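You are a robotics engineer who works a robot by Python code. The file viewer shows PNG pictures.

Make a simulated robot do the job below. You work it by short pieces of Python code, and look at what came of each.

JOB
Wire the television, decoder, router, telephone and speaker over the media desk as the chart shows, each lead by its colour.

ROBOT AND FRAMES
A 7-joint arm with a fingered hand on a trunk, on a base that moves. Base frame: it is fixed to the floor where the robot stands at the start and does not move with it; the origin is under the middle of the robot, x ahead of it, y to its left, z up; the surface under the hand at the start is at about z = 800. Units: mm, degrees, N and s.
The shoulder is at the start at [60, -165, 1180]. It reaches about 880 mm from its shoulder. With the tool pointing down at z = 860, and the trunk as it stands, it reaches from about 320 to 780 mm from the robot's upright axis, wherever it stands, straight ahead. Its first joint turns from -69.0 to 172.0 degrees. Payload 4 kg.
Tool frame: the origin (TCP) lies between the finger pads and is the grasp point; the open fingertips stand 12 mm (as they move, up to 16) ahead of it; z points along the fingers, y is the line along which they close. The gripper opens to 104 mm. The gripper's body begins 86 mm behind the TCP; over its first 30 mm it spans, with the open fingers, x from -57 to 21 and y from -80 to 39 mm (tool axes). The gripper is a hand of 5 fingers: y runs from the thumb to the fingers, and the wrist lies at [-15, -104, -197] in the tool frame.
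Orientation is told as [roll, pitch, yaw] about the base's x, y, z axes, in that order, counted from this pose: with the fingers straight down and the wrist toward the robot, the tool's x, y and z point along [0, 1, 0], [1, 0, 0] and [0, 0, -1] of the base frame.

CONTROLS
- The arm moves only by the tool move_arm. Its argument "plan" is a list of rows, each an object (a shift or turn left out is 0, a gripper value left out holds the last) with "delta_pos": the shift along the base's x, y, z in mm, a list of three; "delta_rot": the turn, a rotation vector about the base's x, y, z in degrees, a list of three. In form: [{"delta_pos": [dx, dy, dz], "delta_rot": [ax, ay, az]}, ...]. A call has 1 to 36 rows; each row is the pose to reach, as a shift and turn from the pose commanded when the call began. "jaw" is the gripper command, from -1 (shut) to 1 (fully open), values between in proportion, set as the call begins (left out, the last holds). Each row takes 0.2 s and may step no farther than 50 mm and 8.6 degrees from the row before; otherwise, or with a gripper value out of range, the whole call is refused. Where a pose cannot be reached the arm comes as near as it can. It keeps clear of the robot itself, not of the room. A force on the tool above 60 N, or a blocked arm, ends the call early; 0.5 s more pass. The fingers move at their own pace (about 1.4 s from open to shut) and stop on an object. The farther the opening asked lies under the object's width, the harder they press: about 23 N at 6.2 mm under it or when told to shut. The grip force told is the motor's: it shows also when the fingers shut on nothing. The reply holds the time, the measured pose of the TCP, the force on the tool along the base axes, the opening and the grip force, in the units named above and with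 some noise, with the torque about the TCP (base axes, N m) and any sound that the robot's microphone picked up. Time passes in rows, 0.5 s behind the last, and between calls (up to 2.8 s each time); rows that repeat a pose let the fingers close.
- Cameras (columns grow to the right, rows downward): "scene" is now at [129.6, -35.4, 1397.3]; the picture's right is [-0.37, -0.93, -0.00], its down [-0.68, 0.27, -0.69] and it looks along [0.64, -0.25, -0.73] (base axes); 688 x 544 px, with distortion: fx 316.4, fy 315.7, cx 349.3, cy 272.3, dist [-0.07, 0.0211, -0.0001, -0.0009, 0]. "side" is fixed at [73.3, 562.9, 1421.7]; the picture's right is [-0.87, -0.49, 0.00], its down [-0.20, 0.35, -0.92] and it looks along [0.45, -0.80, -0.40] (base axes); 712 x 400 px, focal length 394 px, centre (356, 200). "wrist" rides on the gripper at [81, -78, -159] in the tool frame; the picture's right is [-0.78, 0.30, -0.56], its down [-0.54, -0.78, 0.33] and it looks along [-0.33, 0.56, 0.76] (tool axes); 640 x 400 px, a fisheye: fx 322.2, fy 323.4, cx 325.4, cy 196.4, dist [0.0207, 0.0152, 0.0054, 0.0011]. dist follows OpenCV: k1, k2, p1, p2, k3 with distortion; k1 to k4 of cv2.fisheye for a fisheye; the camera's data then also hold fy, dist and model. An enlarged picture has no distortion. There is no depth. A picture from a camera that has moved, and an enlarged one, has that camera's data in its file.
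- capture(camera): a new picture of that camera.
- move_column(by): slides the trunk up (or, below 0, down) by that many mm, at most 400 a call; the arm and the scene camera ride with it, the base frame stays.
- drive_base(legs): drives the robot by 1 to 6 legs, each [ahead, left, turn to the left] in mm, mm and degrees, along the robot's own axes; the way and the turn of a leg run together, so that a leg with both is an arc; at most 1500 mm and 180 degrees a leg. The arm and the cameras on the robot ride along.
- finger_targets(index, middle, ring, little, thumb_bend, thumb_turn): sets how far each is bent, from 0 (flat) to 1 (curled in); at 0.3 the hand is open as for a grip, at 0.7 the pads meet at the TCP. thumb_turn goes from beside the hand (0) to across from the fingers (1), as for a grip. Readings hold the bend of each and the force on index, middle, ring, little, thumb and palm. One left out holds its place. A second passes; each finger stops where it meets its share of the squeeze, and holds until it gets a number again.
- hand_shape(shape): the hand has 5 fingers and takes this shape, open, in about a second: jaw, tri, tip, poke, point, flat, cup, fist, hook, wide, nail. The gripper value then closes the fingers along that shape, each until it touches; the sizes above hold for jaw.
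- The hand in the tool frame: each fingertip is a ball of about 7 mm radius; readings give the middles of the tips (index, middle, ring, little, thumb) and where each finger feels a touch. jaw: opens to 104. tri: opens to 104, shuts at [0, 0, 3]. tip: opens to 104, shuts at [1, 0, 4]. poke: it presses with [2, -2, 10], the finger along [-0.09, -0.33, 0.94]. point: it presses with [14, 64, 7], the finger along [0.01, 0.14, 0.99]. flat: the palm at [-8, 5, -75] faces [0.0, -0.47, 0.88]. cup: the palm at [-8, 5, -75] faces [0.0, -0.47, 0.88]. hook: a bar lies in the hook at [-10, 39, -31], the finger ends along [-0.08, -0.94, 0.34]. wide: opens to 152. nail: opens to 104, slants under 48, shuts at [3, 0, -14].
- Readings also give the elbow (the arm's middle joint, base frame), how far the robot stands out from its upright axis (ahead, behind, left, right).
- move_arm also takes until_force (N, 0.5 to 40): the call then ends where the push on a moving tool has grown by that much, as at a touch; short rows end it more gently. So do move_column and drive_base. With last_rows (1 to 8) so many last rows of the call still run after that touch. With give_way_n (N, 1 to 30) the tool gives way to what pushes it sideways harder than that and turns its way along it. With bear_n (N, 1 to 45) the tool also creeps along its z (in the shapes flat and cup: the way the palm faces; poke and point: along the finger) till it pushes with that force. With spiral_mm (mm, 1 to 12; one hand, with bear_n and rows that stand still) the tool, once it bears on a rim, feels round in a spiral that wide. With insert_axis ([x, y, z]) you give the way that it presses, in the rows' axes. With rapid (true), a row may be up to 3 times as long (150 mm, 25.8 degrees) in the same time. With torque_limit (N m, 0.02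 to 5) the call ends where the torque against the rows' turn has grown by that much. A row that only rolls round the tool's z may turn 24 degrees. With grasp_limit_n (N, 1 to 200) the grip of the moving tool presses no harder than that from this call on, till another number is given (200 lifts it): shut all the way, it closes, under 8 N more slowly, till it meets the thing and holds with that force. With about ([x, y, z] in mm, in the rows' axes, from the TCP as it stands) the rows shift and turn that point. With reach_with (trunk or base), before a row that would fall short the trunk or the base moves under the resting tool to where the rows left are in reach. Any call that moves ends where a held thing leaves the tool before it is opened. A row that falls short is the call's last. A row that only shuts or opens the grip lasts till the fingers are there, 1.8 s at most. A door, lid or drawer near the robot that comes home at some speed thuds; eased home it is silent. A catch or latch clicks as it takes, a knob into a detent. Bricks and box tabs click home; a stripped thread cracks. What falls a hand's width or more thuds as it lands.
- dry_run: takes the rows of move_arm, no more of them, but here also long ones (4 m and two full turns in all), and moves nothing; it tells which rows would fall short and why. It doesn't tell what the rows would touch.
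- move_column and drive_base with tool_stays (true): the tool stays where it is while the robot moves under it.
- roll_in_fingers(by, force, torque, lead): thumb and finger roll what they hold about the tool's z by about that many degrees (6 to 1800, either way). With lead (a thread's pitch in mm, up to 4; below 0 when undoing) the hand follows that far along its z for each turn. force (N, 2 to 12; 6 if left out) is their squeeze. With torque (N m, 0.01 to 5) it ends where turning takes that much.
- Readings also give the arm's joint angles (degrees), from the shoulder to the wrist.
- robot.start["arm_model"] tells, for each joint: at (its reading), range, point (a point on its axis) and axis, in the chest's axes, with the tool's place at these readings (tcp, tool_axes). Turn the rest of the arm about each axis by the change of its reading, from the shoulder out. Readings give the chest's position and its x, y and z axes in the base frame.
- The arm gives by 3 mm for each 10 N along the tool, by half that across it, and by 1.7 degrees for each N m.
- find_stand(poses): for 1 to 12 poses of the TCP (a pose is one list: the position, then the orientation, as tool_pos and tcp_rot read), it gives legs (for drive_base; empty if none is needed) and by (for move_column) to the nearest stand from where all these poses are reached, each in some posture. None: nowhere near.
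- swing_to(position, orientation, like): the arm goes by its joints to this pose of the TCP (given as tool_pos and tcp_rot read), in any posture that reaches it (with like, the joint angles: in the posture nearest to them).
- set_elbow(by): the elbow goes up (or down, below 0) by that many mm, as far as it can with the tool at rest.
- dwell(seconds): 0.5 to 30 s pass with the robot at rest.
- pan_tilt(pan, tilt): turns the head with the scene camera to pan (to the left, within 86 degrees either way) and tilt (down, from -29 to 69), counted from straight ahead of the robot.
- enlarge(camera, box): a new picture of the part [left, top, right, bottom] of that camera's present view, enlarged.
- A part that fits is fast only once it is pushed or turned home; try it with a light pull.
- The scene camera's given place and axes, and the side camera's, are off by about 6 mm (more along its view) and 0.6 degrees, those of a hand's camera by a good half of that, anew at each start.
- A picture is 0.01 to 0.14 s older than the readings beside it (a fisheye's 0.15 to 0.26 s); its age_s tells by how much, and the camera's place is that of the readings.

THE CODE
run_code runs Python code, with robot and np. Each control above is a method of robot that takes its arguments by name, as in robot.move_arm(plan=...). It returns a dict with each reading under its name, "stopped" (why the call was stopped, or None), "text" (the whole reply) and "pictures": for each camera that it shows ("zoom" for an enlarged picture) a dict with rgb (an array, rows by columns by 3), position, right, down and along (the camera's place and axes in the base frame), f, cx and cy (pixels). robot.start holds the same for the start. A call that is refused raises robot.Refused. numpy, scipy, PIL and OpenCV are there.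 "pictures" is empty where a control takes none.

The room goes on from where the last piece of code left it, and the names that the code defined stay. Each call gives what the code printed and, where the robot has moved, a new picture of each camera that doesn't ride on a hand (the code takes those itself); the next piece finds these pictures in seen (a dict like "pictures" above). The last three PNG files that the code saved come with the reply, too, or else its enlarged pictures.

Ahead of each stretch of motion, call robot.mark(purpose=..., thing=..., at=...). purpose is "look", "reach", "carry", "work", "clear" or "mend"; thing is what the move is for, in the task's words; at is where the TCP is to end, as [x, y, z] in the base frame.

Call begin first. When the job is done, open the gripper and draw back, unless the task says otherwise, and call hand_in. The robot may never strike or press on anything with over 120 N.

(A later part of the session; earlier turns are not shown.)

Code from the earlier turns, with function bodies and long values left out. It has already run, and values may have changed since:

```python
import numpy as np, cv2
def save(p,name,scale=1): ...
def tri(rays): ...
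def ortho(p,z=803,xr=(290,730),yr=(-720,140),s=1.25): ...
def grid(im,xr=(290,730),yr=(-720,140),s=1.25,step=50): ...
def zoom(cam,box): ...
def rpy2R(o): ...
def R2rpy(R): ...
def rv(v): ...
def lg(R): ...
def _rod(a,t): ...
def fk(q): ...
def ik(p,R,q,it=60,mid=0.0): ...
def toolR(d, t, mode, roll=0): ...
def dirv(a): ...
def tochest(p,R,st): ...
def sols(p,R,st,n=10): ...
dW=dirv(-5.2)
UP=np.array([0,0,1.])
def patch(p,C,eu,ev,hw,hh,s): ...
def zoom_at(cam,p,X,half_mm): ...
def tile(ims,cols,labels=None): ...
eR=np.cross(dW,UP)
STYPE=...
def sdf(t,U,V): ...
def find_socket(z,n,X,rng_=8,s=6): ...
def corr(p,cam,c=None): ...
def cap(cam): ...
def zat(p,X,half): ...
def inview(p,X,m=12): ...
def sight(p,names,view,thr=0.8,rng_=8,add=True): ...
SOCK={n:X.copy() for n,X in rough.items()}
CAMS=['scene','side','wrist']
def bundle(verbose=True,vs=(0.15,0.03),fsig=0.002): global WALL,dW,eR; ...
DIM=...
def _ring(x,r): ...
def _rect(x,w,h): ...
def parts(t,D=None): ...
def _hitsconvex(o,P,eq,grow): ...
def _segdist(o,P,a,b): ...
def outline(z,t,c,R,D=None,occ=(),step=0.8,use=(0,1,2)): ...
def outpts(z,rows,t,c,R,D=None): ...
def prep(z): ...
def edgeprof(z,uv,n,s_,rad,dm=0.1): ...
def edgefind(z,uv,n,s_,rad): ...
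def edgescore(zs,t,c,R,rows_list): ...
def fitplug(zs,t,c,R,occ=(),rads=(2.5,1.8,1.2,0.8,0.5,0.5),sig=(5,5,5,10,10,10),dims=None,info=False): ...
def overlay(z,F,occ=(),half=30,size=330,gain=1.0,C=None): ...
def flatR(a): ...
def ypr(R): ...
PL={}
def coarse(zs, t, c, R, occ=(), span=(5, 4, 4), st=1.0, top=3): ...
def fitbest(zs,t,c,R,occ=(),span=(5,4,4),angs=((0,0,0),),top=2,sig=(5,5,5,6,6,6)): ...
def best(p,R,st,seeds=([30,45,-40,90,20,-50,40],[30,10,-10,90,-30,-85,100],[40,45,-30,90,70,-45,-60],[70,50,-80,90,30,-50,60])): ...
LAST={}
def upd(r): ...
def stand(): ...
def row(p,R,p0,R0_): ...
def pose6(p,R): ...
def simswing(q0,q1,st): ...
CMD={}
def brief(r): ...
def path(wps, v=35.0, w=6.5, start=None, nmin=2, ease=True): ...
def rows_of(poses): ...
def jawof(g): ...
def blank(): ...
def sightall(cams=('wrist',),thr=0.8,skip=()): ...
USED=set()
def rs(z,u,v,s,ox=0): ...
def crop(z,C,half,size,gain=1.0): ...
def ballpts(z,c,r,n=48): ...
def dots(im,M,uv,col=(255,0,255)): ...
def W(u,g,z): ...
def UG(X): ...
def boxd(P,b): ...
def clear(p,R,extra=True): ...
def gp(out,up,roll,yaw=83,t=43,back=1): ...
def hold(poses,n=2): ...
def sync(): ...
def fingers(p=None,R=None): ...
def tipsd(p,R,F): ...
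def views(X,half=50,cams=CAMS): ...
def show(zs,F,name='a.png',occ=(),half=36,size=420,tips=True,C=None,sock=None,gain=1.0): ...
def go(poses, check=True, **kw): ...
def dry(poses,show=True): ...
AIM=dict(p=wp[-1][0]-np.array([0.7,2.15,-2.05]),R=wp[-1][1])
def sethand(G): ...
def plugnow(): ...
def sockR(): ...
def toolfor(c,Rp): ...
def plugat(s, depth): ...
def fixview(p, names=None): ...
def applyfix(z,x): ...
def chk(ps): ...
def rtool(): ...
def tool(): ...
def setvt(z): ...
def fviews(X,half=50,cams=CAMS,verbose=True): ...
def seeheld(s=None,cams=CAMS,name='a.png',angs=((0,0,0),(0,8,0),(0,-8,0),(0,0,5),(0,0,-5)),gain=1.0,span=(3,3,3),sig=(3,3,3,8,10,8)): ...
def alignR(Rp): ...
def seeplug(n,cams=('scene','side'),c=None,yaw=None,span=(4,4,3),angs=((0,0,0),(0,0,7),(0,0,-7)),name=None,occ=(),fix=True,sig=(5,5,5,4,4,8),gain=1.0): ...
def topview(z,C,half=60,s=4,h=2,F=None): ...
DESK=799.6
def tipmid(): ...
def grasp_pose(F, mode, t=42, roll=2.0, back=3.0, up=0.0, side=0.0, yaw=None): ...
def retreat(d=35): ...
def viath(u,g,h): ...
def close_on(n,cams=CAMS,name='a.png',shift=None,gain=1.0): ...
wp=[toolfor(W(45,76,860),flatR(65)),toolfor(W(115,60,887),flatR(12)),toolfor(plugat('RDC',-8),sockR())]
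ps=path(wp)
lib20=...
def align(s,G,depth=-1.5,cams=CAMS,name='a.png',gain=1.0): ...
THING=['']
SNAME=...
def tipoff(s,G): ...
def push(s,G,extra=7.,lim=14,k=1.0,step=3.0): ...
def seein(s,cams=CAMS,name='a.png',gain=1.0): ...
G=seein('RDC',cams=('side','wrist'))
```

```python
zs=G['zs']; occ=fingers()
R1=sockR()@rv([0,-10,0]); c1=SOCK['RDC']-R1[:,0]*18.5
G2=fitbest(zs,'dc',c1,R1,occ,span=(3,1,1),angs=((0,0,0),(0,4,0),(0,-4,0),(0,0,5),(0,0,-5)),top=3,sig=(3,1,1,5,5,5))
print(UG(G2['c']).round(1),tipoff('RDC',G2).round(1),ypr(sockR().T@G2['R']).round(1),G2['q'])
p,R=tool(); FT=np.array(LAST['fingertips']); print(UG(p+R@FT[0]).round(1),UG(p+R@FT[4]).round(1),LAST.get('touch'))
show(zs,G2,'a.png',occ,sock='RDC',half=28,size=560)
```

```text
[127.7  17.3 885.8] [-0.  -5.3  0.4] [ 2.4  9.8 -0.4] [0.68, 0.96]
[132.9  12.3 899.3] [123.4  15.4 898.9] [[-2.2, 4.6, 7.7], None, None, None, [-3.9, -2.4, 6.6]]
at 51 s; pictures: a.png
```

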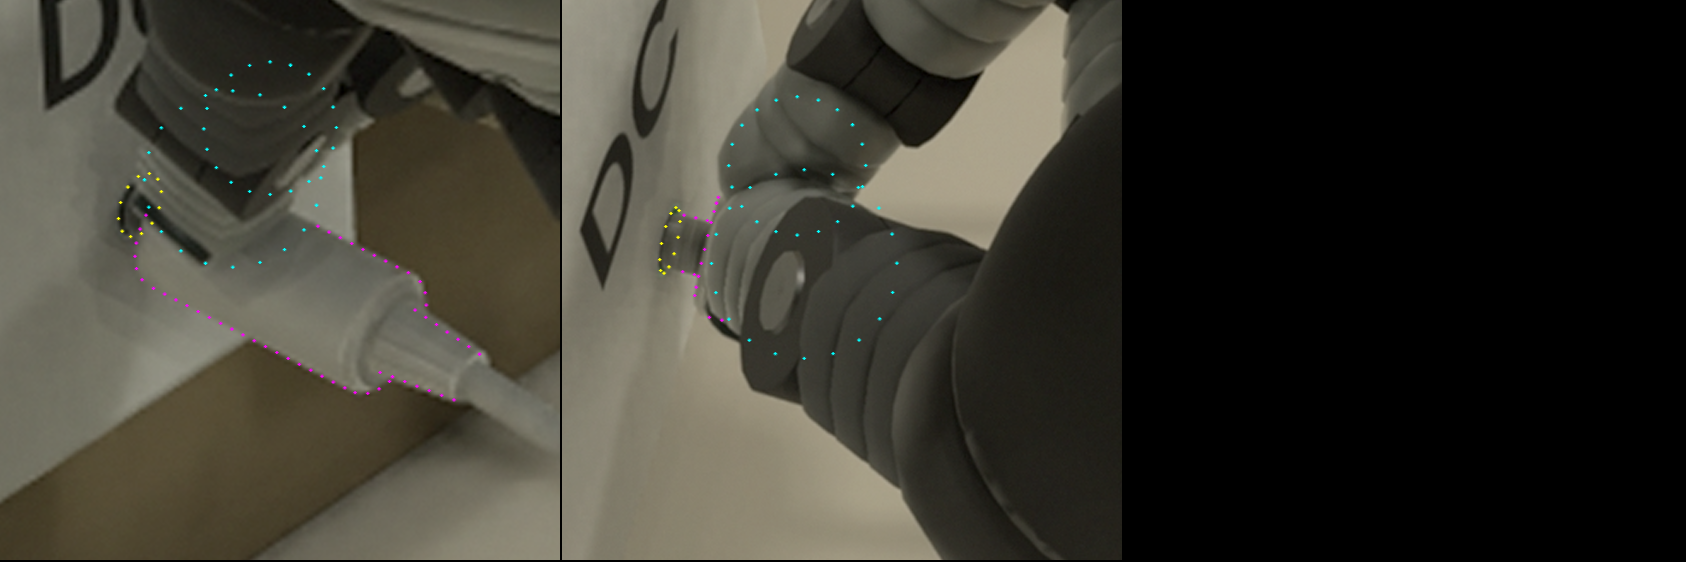

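```python
p,R=tool(); tgt=G2['c']-G2['R'][:,0]*3.0
pg=tgt-R@np.array([0.6,-0.7,3.4])
robot.mark(purpose='mend',thing='white lead, plug half in router DC',at=pg.round().tolist())
# vision pose of the unloaded aim
off=np.array([-1.3,0.3,-0.7]); CMD.update(p=AIM['p']+off,R=AIM['R'])
ps=[(p+UP*0.5,AIM['R']),(p-dW*3,AIM['R']),(p-dW*5.5-UP*4,AIM['R']),((p-dW*5.5-UP*4+pg)/2,AIM['R']),(pg,AIM['R'])]
go(hold(ps,1),jaw=jawof(21)); print(LAST['finger forces'])
PL['whiteL']=G2
F=seeplug('whiteL',cams=('side','wrist'),occ='f',name='a.png',angs=((0,0,0),(0,4,0),(0,-4,0),(0,0,5),(0,0,-5)),span=(3,2,2)); print(tipoff('RDC',F).round(1))
p,R=tool(); FT=np.array(LAST['fingertips']); print((F['R'].T@(p+R@FT[0]-F['c'])).round(1),(F['R'].T@(p+R@FT[4]-F['c'])).round(1))
```

```text
t 52.7 pos [617.1, -179.5, 888.4] rot [39.1, 2.1, -97.3] F [0.3, -0.1, -0.3] gap 21.3 grip 0.1 q [23, 9, -29, 86, -31, -94, 133]  
    err to target [1.3 0.6 0.8] [0.2 0.1 0.1] bias [-0.   0.9  0.1] [0.2 0.1 0.1]
[0.0, 0.0, 0.0, 0.0, 0.1, 0.1]
    side 6 [ 0.    0.    0.02 -0.   -0.    0.  ];    wrist 2 [ 0.14 -0.26 -0.83  0.01  0.01 -0.03]; seen-read [-1.1  0.  -0.4] seen-aim [-1.1  0.9 -0.3]
whiteL u,gap,z [127.4  17.7 887.3] ypr [-2.7  7.1 -0.5] desk 880.8 [0.62, 0.94] sd [0.11 0.13 0.29 0.01 1.32 0.7 ]
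[-0.2 -5.   0.8]
[ -4.4 -18.7  -2.4] [-2.1 18.2 -1.1]
at 53 s; pictures: scene, side, a.png
```

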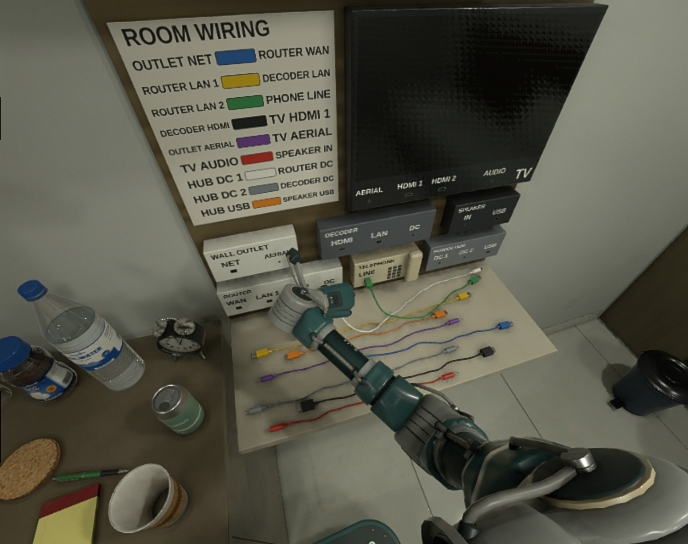

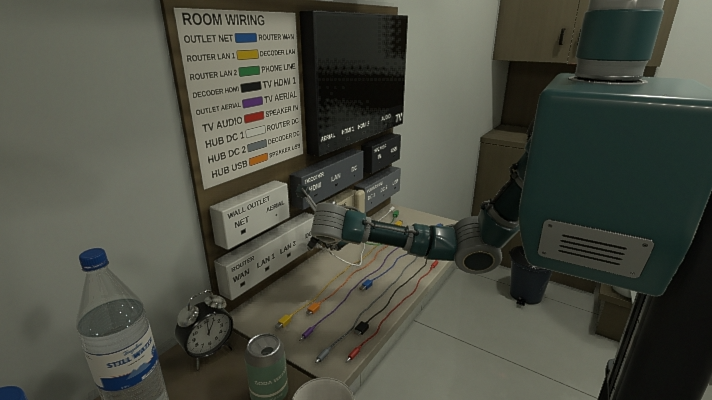

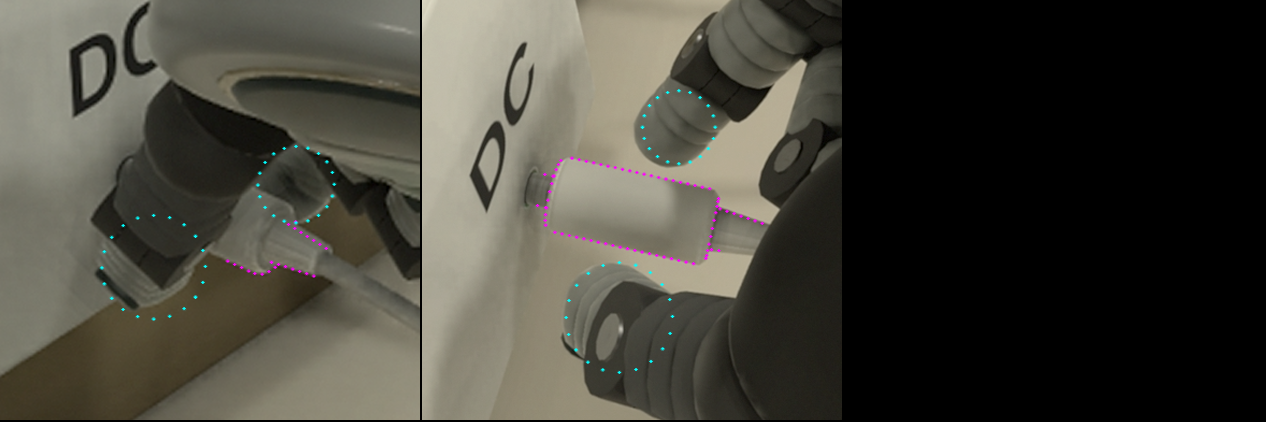

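```python
p,R=sync()
go([(p+UP*1.3,R)]*2,jaw=-1); print(LAST['finger forces'],LAST['fingertips'][0],LAST['fingertips'][4],LAST.get('touch'))
p,R=AIM['p'].copy(),AIM['R'].copy()
robot.mark(purpose='work',thing='white lead, plug into router DC',at=(p+dW*4).round().tolist())
ps=[(p+UP*1.5+dW*0.7,R)]+[(p+UP*(2.0-0.07*d)+dW*d,R) for d in (3,5.5,8,10)]
r=go(hold(ps,2),until_force=14); print(LAST.get('mean force'),LAST['finger forces'],LAST['fingertips'][0],LAST['fingertips'][4],LAST.get('touch'))
zs=fviews(SOCK['RDC']-dW*14,50,('side','wrist')); occ=fingers()
G=fitbest(zs,'dc',SOCK['RDC']-dW*15,sockR(),occ,span=(3,1,1),angs=((0,0,0),(0,-4,0),(0,4,0)),top=3,sig=(3,1,1,4,4,4)); print(tipoff('RDC',G).round(1),ypr(sockR().T@G['R']).round(1),G['q']); show(zs,G,'a.png',occ)
```

```text
t 53.6 pos [616.7, -179.7, 888.9] rot [39.1, 2.1, -97.4] F [0.9, -0.8, 0.0] gap 3.5 grip 21.0 q [23, 9, -29, 86, -31, -94, 133]  
    err to target [ 0.7 -0.2 -0.4] [ 0.1 -0.  -0. ] bias [-0.4  0.7 -0.7] [ 0.2  0.1 -0. ]
[3.4, 0.0, 0.0, 0.0, 2.9, 0.1] [0.6, 10.1, 4.9] [-0.3, -14.3, 3.7] [[0.5, 5.0, 4.4], None, None, None, [0.6, -6.9, 4.7]]
t 55.7 pos [618.2, -182.4, 888.5] rot [38.4, 2.1, -98.0] F [-6.8, -1.7, 0.2] gap 5.2 grip 23.1 q [24, 8, -28, 84, -31, -94, 132] STOP stopped in row 7: the force on the tool changed by as much as was asked; the commanded pose now lies on the row's line, as far along as the tool got
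    err to target [-8.9 -1.2 -2.4] [ 0.3  0.8 -0.6] bias [0. 0. 0.] [0. 0. 0.]
[-13.07, -0.88, -0.11] [23.0, 0.0, 0.0, 0.0, 22.4, 0.1] [1.0, 9.4, 3.6] [-0.7, -10.7, 1.5] [[0.9, 4.9, 2.8], None, None, None, [-0.8, -6.5, 2.5]]
    side 6 [ 0.    0.01  0.03 -0.   -0.    0.  ];    wrist 2 [-0.32  1.3  -1.35 -0.03 -0.01 -0.02]; seen-read [ 0.2  1.2 -0.8] seen-aim [ 0.2  1.2 -0.8]
[-0.1 -5.4  0.5] [ 5.4  4.1 -0.4] [0.81, 0.82]
at 56 s; pictures: scene, side, a.png
```

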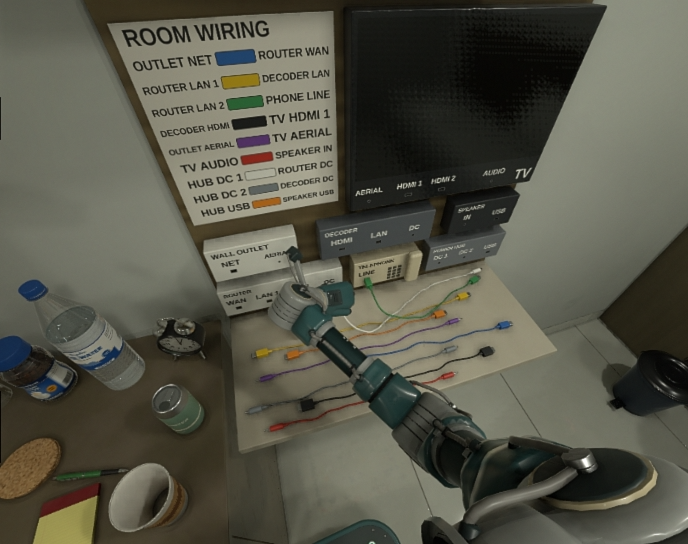

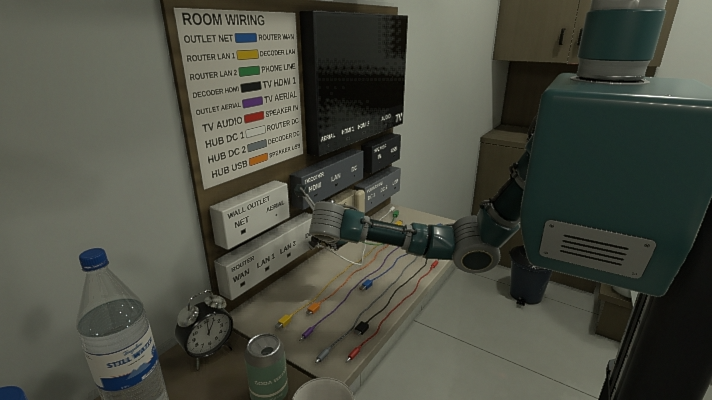

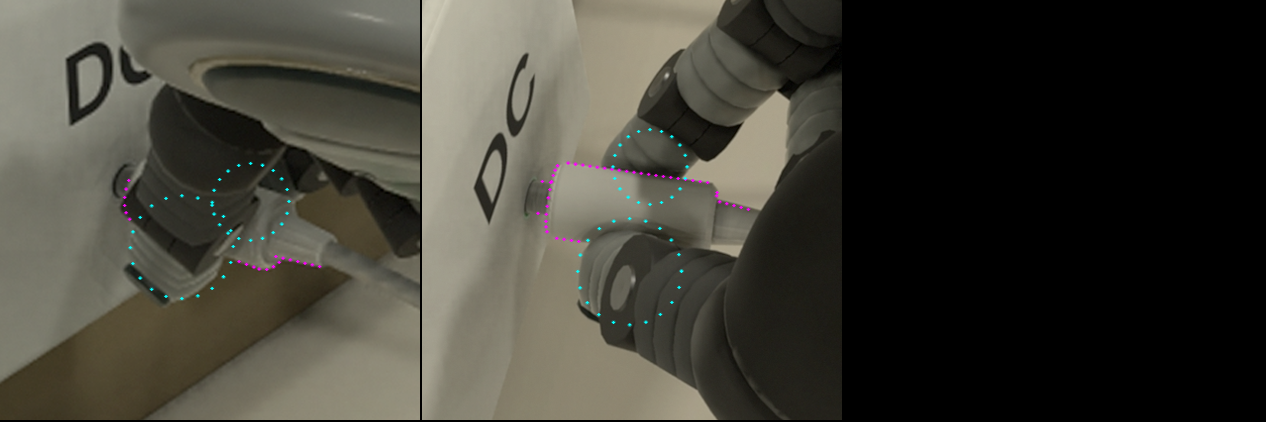

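```python
def look_in(s,depth,cams=('side','wrist'),name='a.png',gain=1.0):
    t=STYPE[s]; D=DIM[t]; c=SOCK[s]-dW*(D[0]/2+D[3]-depth); zs=fviews(c,50,cams); occ=fingers()
    G=fitbest(zs,t,c,sockR(),occ,span=(5,1,1),angs=((0,0,0),(0,-4,0),(0,4,0),(0,0,4),(0,0,-4)),top=3,sig=(3,0.7,0.7,3,3,3)); G['zs']=zs
    p,R=tool(); FT=np.array(LAST['fingertips'])
    print('tip',tipoff(s,G).round(1),'ypr',ypr(sockR().T@G['R']).round(1),G['q'],'pinch',(G['R'].T@(p+R@((FT[0]+FT[4])/2)-G['c'])).round(1)); show(zs,G,name,occ,gain=gain); return G
def rel(steps,n=2,**kw):
    # steps: (in, right, up) from the true aim
    CMD.update(AIM); p,R=AIM['p'].copy(),AIM['R'].copy()
    r=go(hold([(p+dW*a+eR*b+UP*c,R) for a,b,c in steps],n),**kw); f=np.array(LAST.get('mean force',LAST['contact_force']) if not r['stopped'] else LAST['contact_force'])
    print('F(in,right,up)',np.round([f@dW,f@eR,f[2]],1),LAST['finger forces'],LAST['fingertips'][0],LAST['fingertips'][4]); return r
rel([(1,-1.2,1.2),(2.5,-1.7,1.5)]); G=look_in('RDC',5.5)
```

```text
t 56.5 pos [618.7, -181.9, 889.0] rot [38.3, 2.0, -97.9] F [-10.1, 0.0, -0.5] gap 4.6 grip 23.5 q [24, 8, -28, 84, -31, -94, 132]  
    err to target [-2.1 -1.  -1. ] [-0.1  0.1  0.1] bias [-2.1 -1.  -1. ] [-0.1  0.1  0.1]
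F(in,right,up) [-10.6   2.6  -0.9] [22.0, 0.0, 0.0, 0.0, 21.6, 0.0] [1.0, 9.4, 3.6] [-2.5, -10.7, 2.1]
    side 6 [ 0.    0.01  0.03 -0.   -0.    0.  ];    wrist 2 [ 0.01  1.27 -1.23 -0.02  0.01 -0.05]; seen-read [-0.2  1.  -0.8] seen-aim [-2.3  0.  -1.8]
tip [-0.4 -5.2  1.2] ypr [ 5.   4.4 -0.4] [0.7, 0.78] pinch [-1.7  0.1 -3.1]
at 57 s; pictures: scene, side, a.png
```

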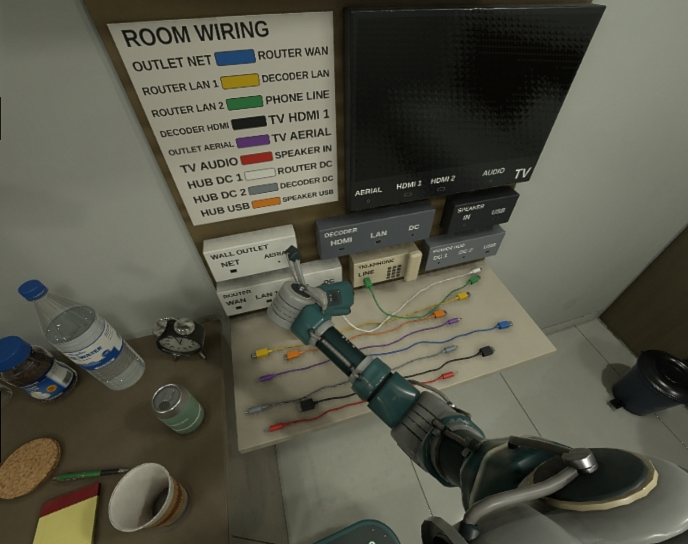

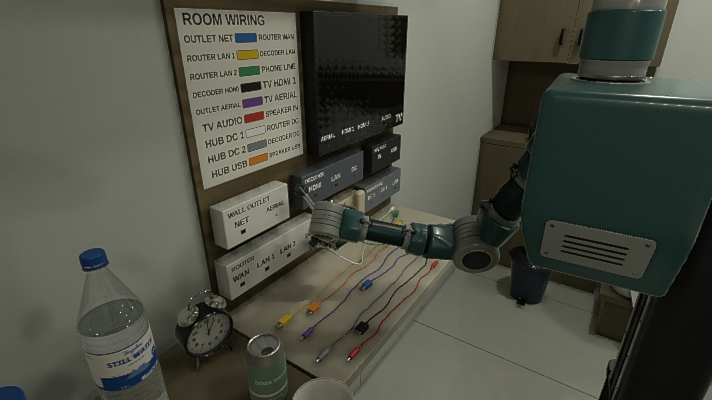

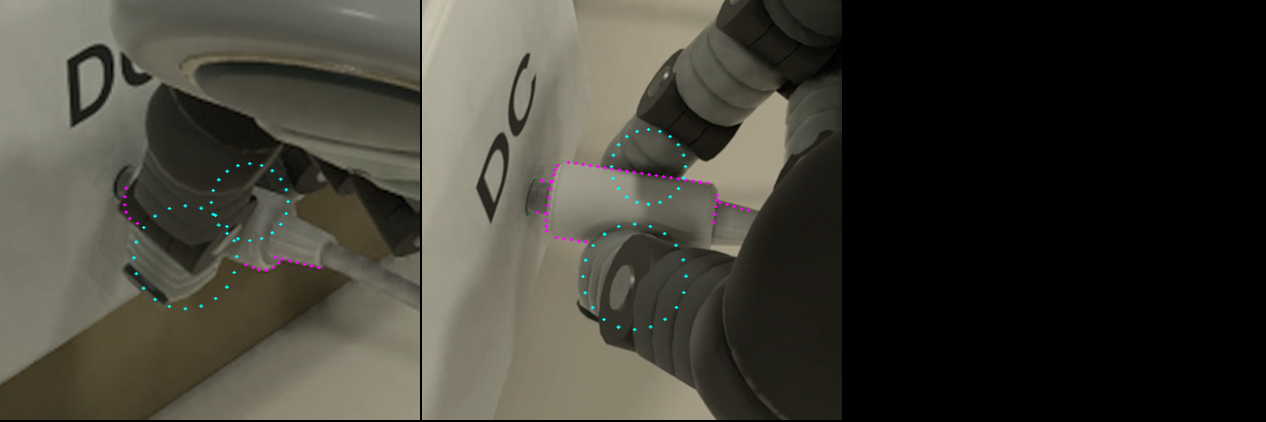

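```python
rel([(-2.5,0.2,0.2),(-5,0.3,0.8)]); G=look_in('RDC',5.5)
z=zat(cap('wrist'),SOCK['RDC']-dW*4,14); save(z,'b.png')
```

```text
t 57.4 pos [617.9, -178.9, 888.7] rot [38.4, 2.1, -97.8] F [-3.8, -0.6, -2.7] gap 4.6 grip 23.5 q [24, 8, -28, 85, -31, -94, 132]  
    err to target [ 2.1  1.9 -2.1] [0.  0.  0.2] bias [ 2.1  1.9 -2.1] [0.  0.  0.2]
F(in,right,up) [-4.   1.5 -1.5] [21.1, 0.1, 0.0, 0.0, 21.0, 0.0] [1.0, 9.4, 3.6] [1.3, -10.8, 1.9]
    side 6 [-0.    0.01  0.03 -0.   -0.    0.  ];    wrist 2 [-0.05  0.99 -0.43 -0.01  0.01 -0.05]; seen-read [-0.3 -0.3  0.1] seen-aim [ 1.7  1.6 -2. ]
tip [-0.2 -5.8  0.5] ypr [1.6 1.3 0. ] [0.82, 0.92] pinch [-1.5  0.4 -1.9]
at 57 s; pictures: scene, side, a.png, b.png
```

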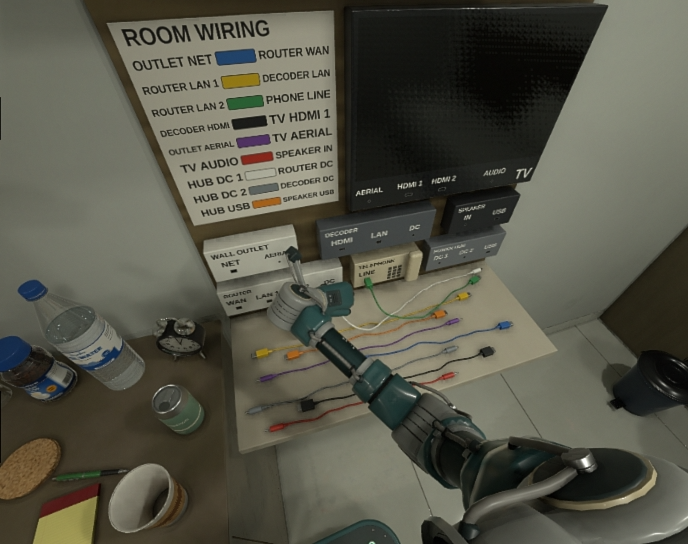

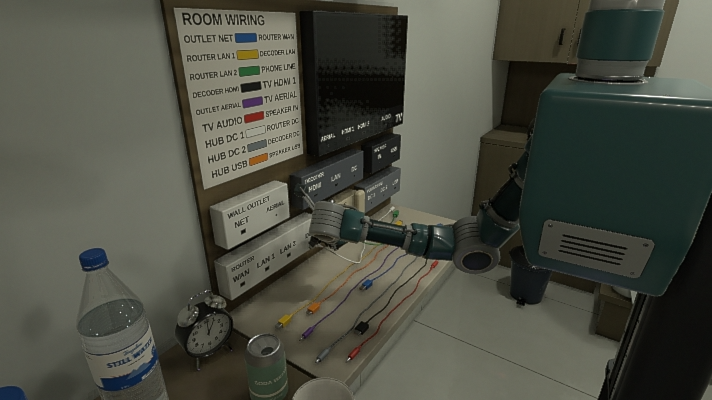

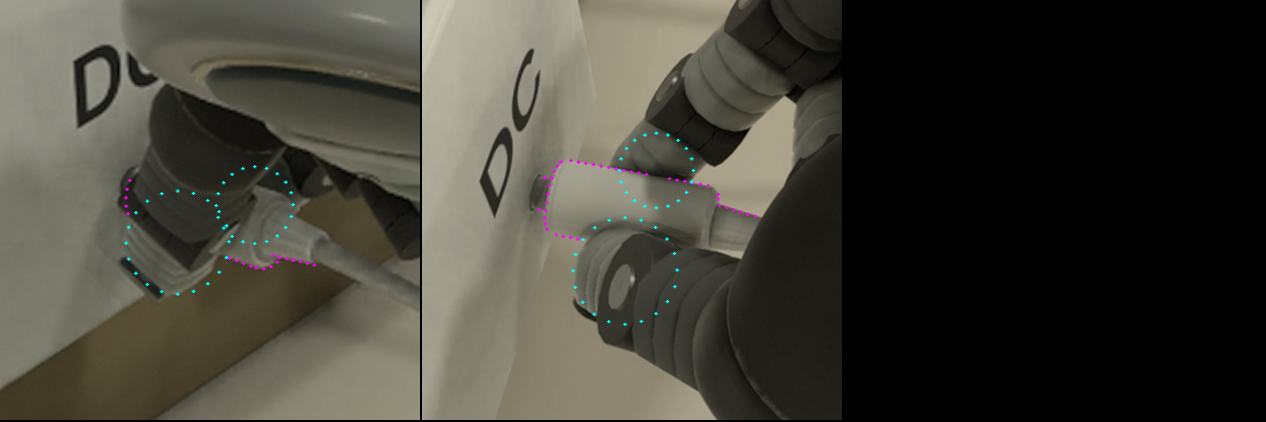

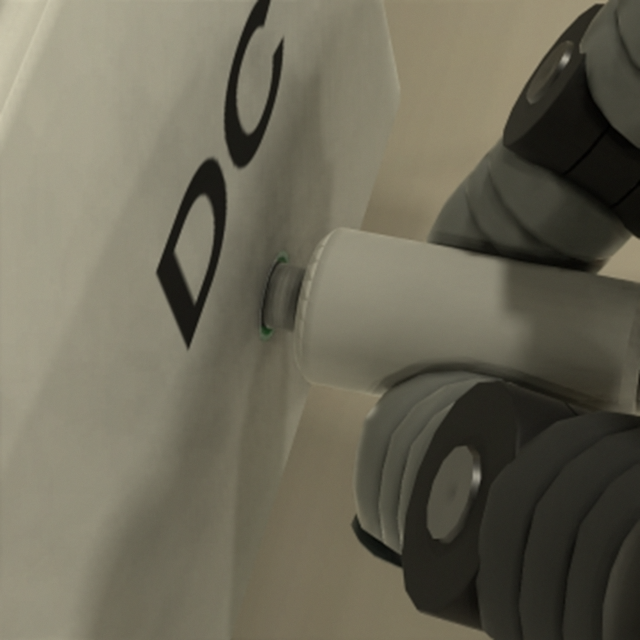

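```python
rel([(2,-0.3,0.3),(4,-0.6,0.6),(6,-0.9,0.9)],until_force=12); G=look_in('RDC',7.5)
```

```text
t 58.6 pos [621.6, -180.5, 890.5] rot [38.3, 2.1, -97.9] F [-7.3, -0.3, -2.3] gap 4.7 grip 23.0 q [25, 8, -28, 84, -31, -94, 132]  
    heard snap
    err to target [-0.3 -0.1 -1.2] [0.  0.1 0.1] bias [-0.3 -0.1 -1.2] [0.  0.1 0.1]
F(in,right,up) [-8.2  1.1 -2.3] [21.7, 0.1, 0.1, 0.0, 21.1, 0.1] [1.0, 9.4, 3.6] [0.3, -10.8, 1.2]
    side 6 [ 0.    0.01  0.02 -0.   -0.    0.  ];    wrist 2 [-0.4   0.76 -0.63 -0.02 -0.01  0.02]; seen-read [-0.7  1.  -1.1] seen-aim [-1.   0.9 -2.3]
tip [-0.8 -8.3  1.5] ypr [2.5 1.4 0. ] [0.74, 0.94] pinch [-1.3  0.2 -2.3]
at 59 s; pictures: scene, side, a.png
```

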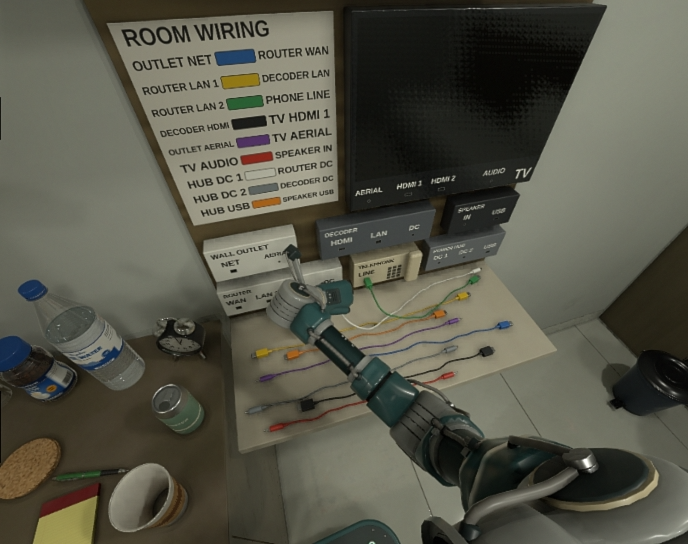

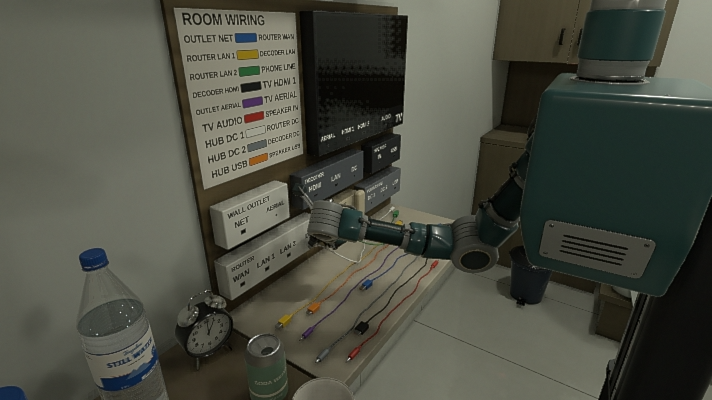

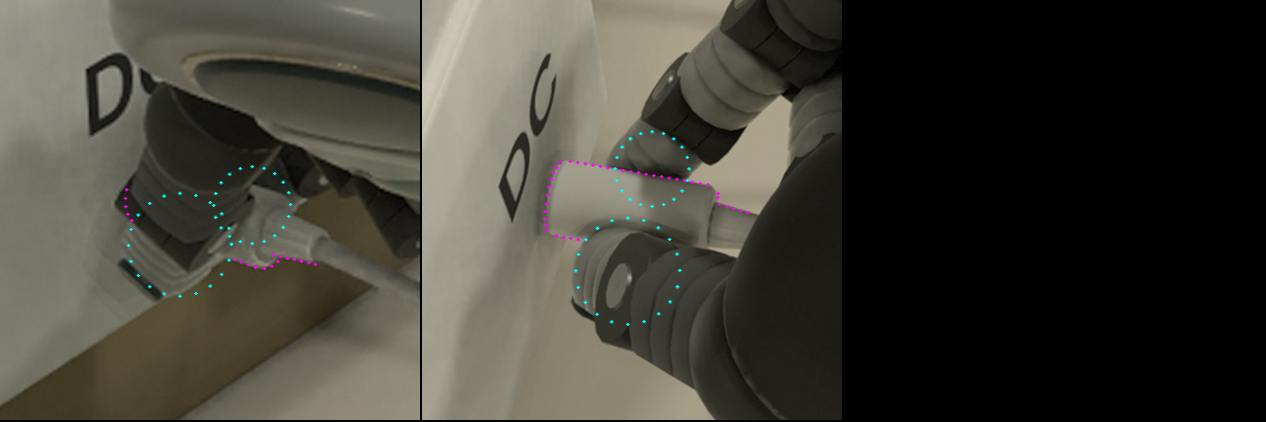

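```python
rel([(-3,0.4,-0.8),(-5.5,0.9,-1.6),(-7.2,1.2,-2.0)]); G=look_in('RDC',9)
F=seeplug('greenR',c=PL['greenR']['c']+[-2,0,0])
z=zat(cap('scene'),W(470,70,800),190); save(topview(z,W(470,70,800),150,3),'b.png')
```

```text
t 59.7 pos [619.7, -178.8, 888.6] rot [38.6, 2.1, -97.6] F [2.4, 0.1, -0.7] gap 4.6 grip 23.5 q [24, 8, -28, 85, -32, -94, 132]  
    err to target [ 5.1  2.2 -1.1] [-0.  -0.2  0.4] bias [ 5.1  2.2 -1.1] [-0.  -0.2  0.4]
F(in,right,up) [ 2.8 -0.5 -0.2] [20.3, 0.0, 0.0, 0.0, 22.2, 0.0] [1.0, 9.4, 3.6] [1.9, -12.0, 2.4]
    side 6 [-0.    0.01  0.02 -0.   -0.    0.  ];    wrist 2 [-0.72  1.05 -0.83 -0.04 -0.03  0.06]; seen-read [-0.2 -0.5 -0.2] seen-aim [ 4.9  1.7 -1.3]
tip [-0.9 -8.8  1.9] ypr [ 1.2  3.  -0.1] [0.9, 0.94] pinch [-2.4  0.2 -2.9]
    scene 5 [-0.03  0.02  0.02 -0.01 -0.01 -0.  ];    side 6 [ 0.    0.01  0.03 -0.   -0.    0.  ]; seen-read [-0.2 -0.5 -0.2] seen-aim [ 4.9  1.7 -1.3]
greenR u,gap,z [535.7  28.  806.1] ypr [-73.9  -1.5   1.2] desk 799.2 [0.22, 0.25] sd [0.46 0.18 0.37 1.83 1.   0.66]
at 60 s; pictures: scene, side, a.png, b.png
```

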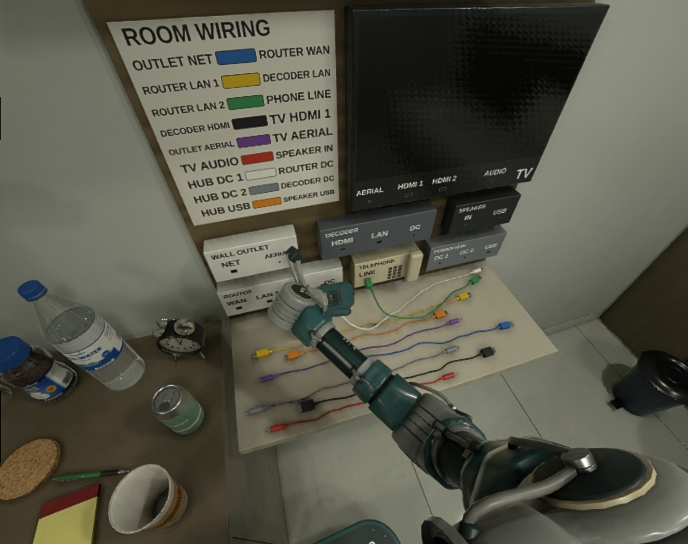

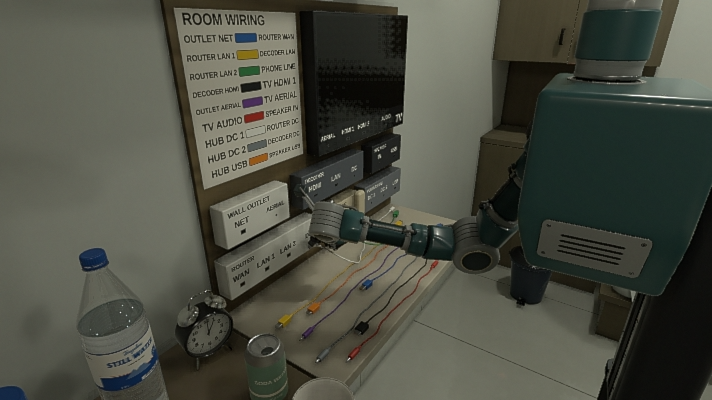

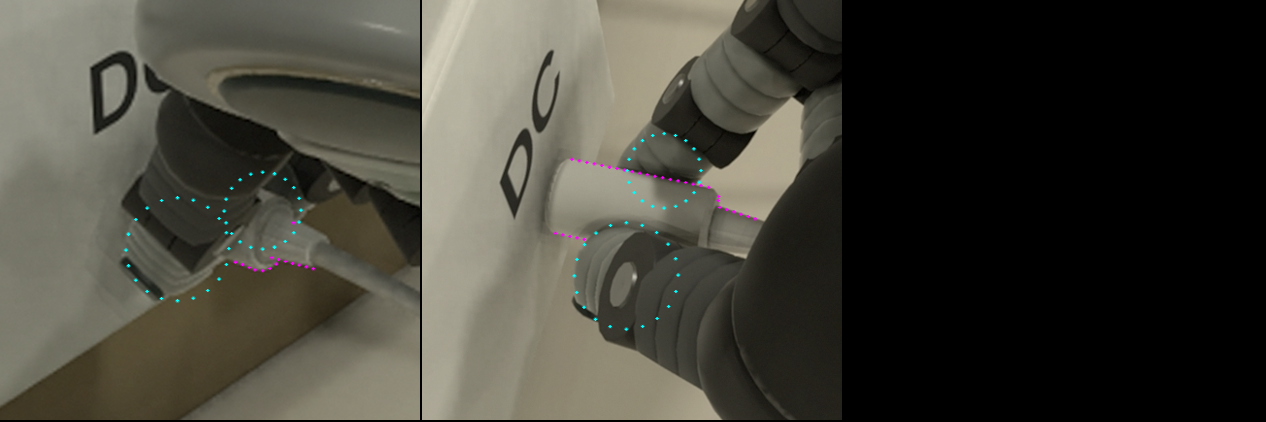

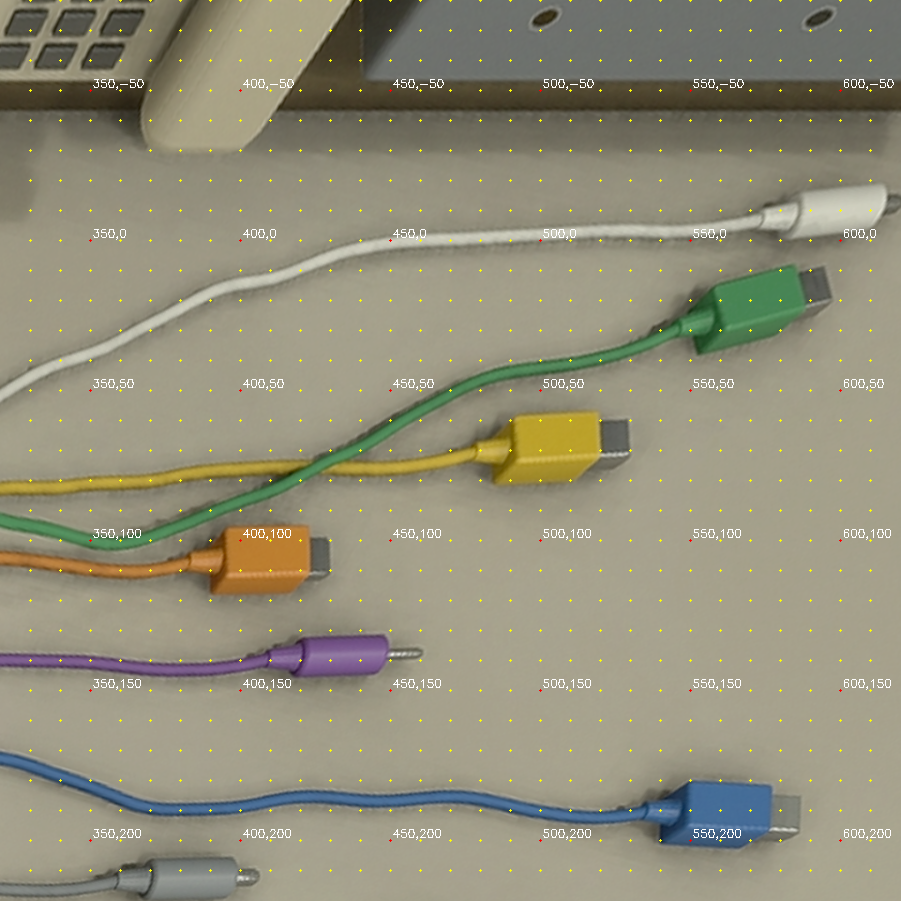

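```python
USED.add('RDC')
F=seeplug('greenR',c=W(567,26,806.4),yaw=-77,name='a.png')
Fw=seeplug('whiteR',c=W(597,-7,806),yaw=-88)
a0=ypr(F['R'])[0]
for dy in (0,8,14,20):
  for t in (45,52):
    o=[]
    for roll in (0.6,-3):
        pg,Rg=grasp_pose(F,'B',t=t,roll=roll,back=3,yaw=a0+dy,side=-2); o.append((clear(pg,Rg),clear(pg+UP*12,Rg)[0],round((pg+Rg@[0,19,3.3])[2]-DESK,1)))
    print(dy,t,o)
```

```text
scene 6 [-0.03  0.02  0.02 -0.01 -0.01 -0.  ];    side 7 [ 0.03  0.    0.06 -0.   -0.    0.  ]; seen-read [-0.2 -0.5 -0.2] seen-aim [ 4.9  1.7 -1.3]
greenR u,gap,z [564.6  27.2 806.4] ypr [-79.7  -0.9   0.4] desk 799.5 [0.85, 0.91] sd [0.2  0.07 0.15 0.61 0.26 0.19]
    scene 6 [-0.03  0.02  0.02 -0.01 -0.01 -0.  ];    side 7 [ 0.03  0.    0.06 -0.   -0.    0.  ]; seen-read [-0.2 -0.5 -0.2] seen-aim [ 4.9  1.7 -1.3]
whiteR u,gap,z [593.1  -6.  805.8] ypr [-88.5   0.4   0. ] desk 799.3 [0.91, 0.76] sd [0.23 0.15 0.22 0.01 0.51 0.38]
0 45 [((1.4, 'hub', 8.8), -3.2, np.float64(8.7)), ((3.5, 'hub', 10.6), -0.3, np.float64(11.1))]
0 52 [((3.6, 'hub', 7.4), -1.7, np.float64(8.7)), ((5.5, 'hub', 9.1), 1.1, np.float64(11.1))]
8 45 [((3.5, 'hub', 8.8), -0.9, np.float64(8.7)), ((5.0, 'hub', 10.6), 1.8, np.float64(11.1))]
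8 52 [((6.8, 'hub', 7.4), 1.4, np.float64(8.7)), ((7.6, 'hub', 9.1), 4.0, np.float64(11.1))]
14 45 [((5.3, 'hub', 8.8), 1.1, np.float64(8.7)), ((6.5, 'hub', 10.6), 3.7, np.float64(11.1))]
14 52 [((9.4, 'hub', 7.4), 3.9, np.float64(8.7)), ((9.5, 'hub', 9.1), 6.4, np.float64(11.1))]
20 45 [((7.2, 'hub', 8.8), 3.3, np.float64(8.7)), ((8.2, 'hub', 10.6), 5.8, np.float64(11.1))]
20 52 [((11.5, 'hub', 7.4), 6.6, np.float64(8.7)), ((11.7, 'hub', 9.1), 9.0, np.float64(11.1))]
at 60 s; pictures: a.png
```

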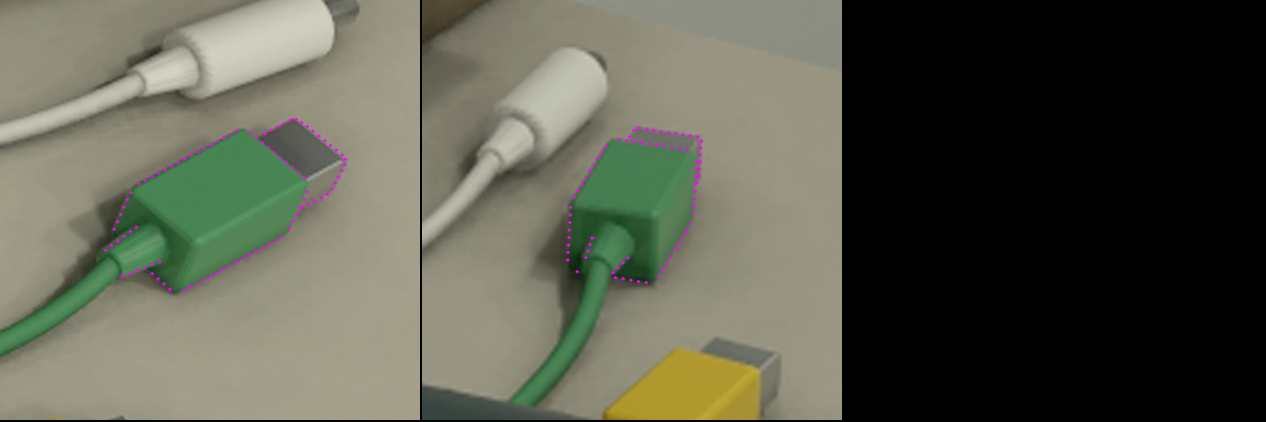

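```python
F=PL['greenR']; a0=ypr(F['R'])[0]
robot.mark(purpose='clear',thing='white lead, left plug',at=retreat()[0].round().tolist())
CMD.update(AIM); go([(AIM['p']+dW*1.5,AIM['R'])],jaw=jawof(25))
Rb=toolR(dirv(a0+14),48,'B',roll=5)
wp=[retreat(45),(W(330,140,950),Rb)]
ps=path(wp); chk(ps); dry(ps)
robot.mark(purpose='reach',thing='green lead, right plug',at=F['c'].round().tolist())
go(ps)
r=robot.drive_base(legs=[[0,-180,0]]); brief(r); print(LAST['robot x, y, heading'],LAST['chest position'],LAST['stands out'])
p,R=rtool(); AIM.update(p=p,R=R); CMD.update(AIM)
F=seeplug('greenR',cams=CAMS,occ='f',name='a.png')
```

```text
t 60.4 pos [619.1, -181.7, 889.4] rot [38.6, 2.1, -97.7] F [0.2, -0.1, -1.2] gap 8.6 grip 0.1 q [24, 8, -28, 85, -32, -94, 132]  
    err to target [ 3.  -0.6 -0.3] [-0.  -0.2  0.3] bias [ 3.  -0.6 -0.3] [-0.  -0.2  0.3]
rows 25 min clearance (15.4, 'plugRDC') desk 103.4
dry: 25 every row is in reach
t 66.1 pos [488.0, -372.2, 950.2] rot [-47.4, -4.8, 24.4] F [1.0, -1.1, -0.1] gap 25.7 grip 0.1 q [17, 76, -51, 122, -8, -58, 38]  
    err to target [ 5.6 -1.   0.2] [0.5 0.4 0.2] bias [ 5.6 -1.   0.2] [0.5 0.4 0.2]
t 68.4 pos [484.8, -550.2, 950.6] rot [-47.6, -4.5, 24.1] F [-0.7, 0.0, 0.8] gap 25.7 grip 0.0 q [17, 76, -51, 122, -7, -58, 38]  
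[-0.8, -172.8, -0.4] [1.0, -181.0, 1292.5] [520.0, 240.0, 240.0, 570.0]
    scene 7 [-0.13  0.03 -0.   -0.01 -0.02 -0.01];    side 7 [-0.01  0.02 -0.01  0.   -0.    0.  ];    wrist 4 [-0.52 -1.28 -2.26  0.08  0.02  0.04]; seen-read [0.3 3.1 0.7] seen-aim [0.3 3.1 0.7]
greenR u,gap,z [564.4  27.4 806.5] ypr [-79.5  -0.7   0.3] desk 799.7 [0.9, 0.82] sd [0.17 0.09 0.1  0.63 0.2  0.23]
at 68 s; pictures: scene, side, a.png
```

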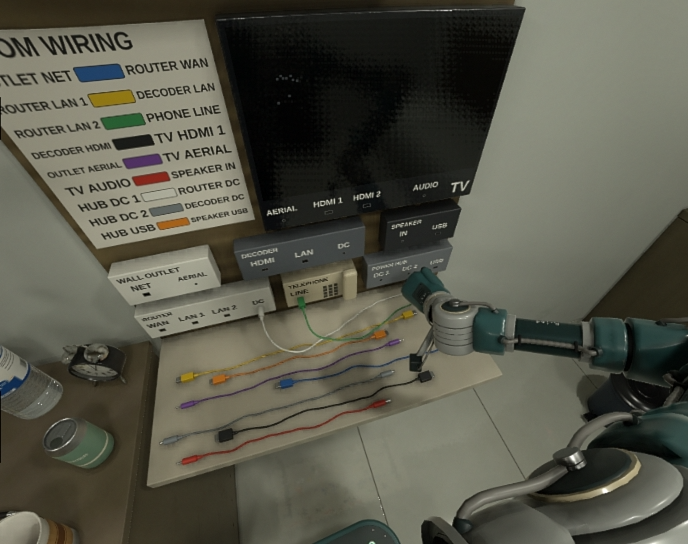

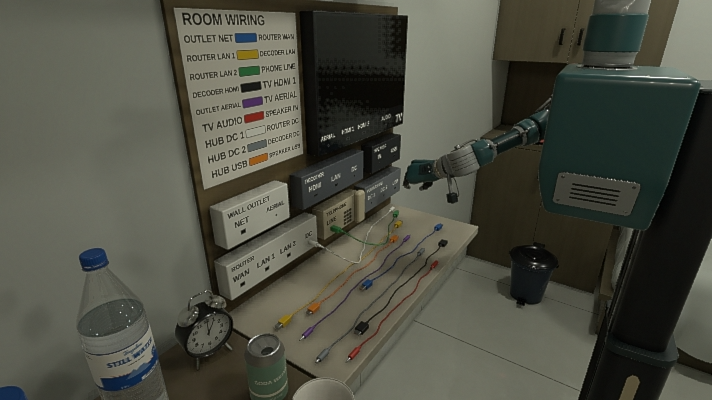

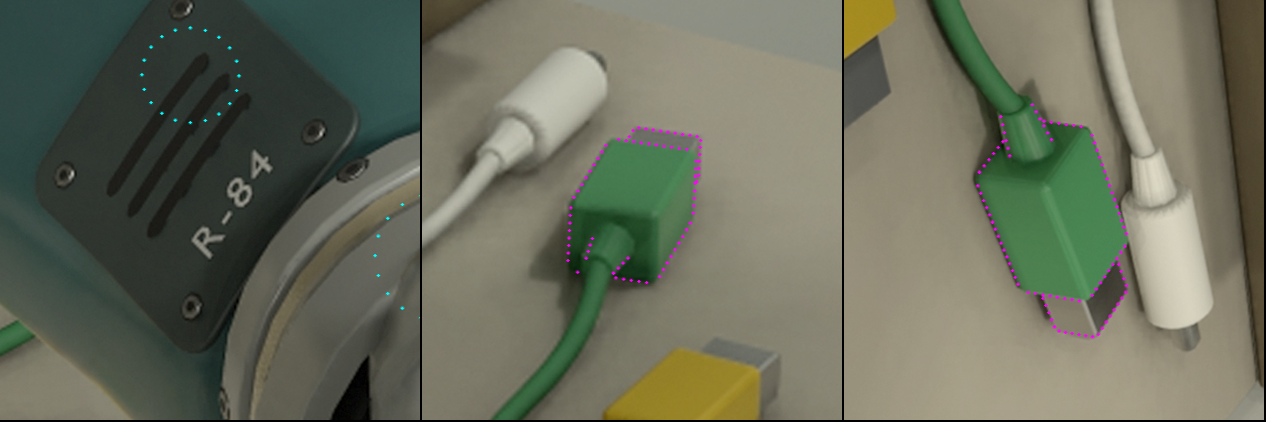

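```python
lib21=r'''
def seated(names,name='b.png',cams=('scene','side'),size=230):
    ims=[]; P={}
    for c in cams:
        p=cap(c); P[c]=(p,fixview(p)[0])
    for s in names:
        t=STYPE[s]; c=SOCK[s]-dW*DIM[t][0]/2; zs=[applyfix(zat(p,c,50),x) for p,x in P.values() if inview(p,c)]
        G=fitbest(zs,t,c-dW*1.0,sockR(),(),span=(5,0,0),top=2,sig=(3,0.4,0.4,2,2,2))
        print(s,'body off face %.1f'%(UG(G['c'])[1]-DIM[t][0]/2),ypr(sockR().T@G['R']).round(1),G['q'])
        for z in zs:
            im=overlay(z,G,size=size,half=26); cv2.putText(im,s,(3,13),0,0.45,(255,255,0),1); ims.append(im)
    save(tile(ims,6),name)
def release(g=25):
    CMD.update(AIM); return go([(AIM['p'],AIM['R'])],jaw=jawof(g),check=False)
'''
open('lib21.py','w').write(lib21); exec(lib21)
seated(['LINE','RDC'])
sync()
g1=grasp_pose(F,'B',t=50,roll=-9,back=5,up=30,side=-12,yaw=a0+15); g2=grasp_pose(F,'B',t=50,roll=-6,back=3,up=11,side=-1.5,yaw=a0+12)
ps=path([g1,g2]); chk(ps); print([clear(*k)[0] for k in ps])
go(hold(ps,2))
F=seeplug('greenR',cams=CAMS,occ='f',name='a.png'); p,R=tool(); print(tipsd(p,R,F),clear(p,R))
```

```text
LINE body off face -0.2 [-0.6  0.5  2.9] [0.95, 0.82]
RDC body off face 0.5 [-0.5 -0.5 -0. ] [0.97, 0.69]
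rows 7 min clearance (6.8, 'hub') desk 20.0
[87.0, 69.3, 51.4, 33.6, 18.0, 11.3, 6.8]
t 70.2 pos [572.4, -612.2, 822.9] rot [-50.2, -5.9, 22.1] F [-0.7, -0.6, 0.2] gap 25.7 grip 0.0 q [20, 56, -51, 83, -23, -39, 42]  
    err to target [-0.6 -2.9 -1. ] [-0.2  0.  -0.2] bias [-0.3  0.2 -0.3] [-0.2 -0.1  0. ]
    scene 7 [-0.07 -0.01  0.03 -0.   -0.01 -0.01];    side 6 [-0.01 -0.   -0.02  0.   -0.    0.01];    wrist 2 [ 0.5   0.57 -0.14  0.03 -0.07  0.17]; seen-read [-0.3  0.3  1. ] seen-aim [-0.7  0.4  0.7]
greenR u,gap,z [564.8  27.2 806.2] ypr [-79.4  -0.6  -0.5] desk 799.4 [0.92, 0.87] sd [0.17 0.08 0.07 0.49 0.18 0.27]
[8.3, 17.7, 8.2, 11.6] (7.5, 'hub', 19.9)
at 70 s; pictures: scene, side, b.png, a.png
```

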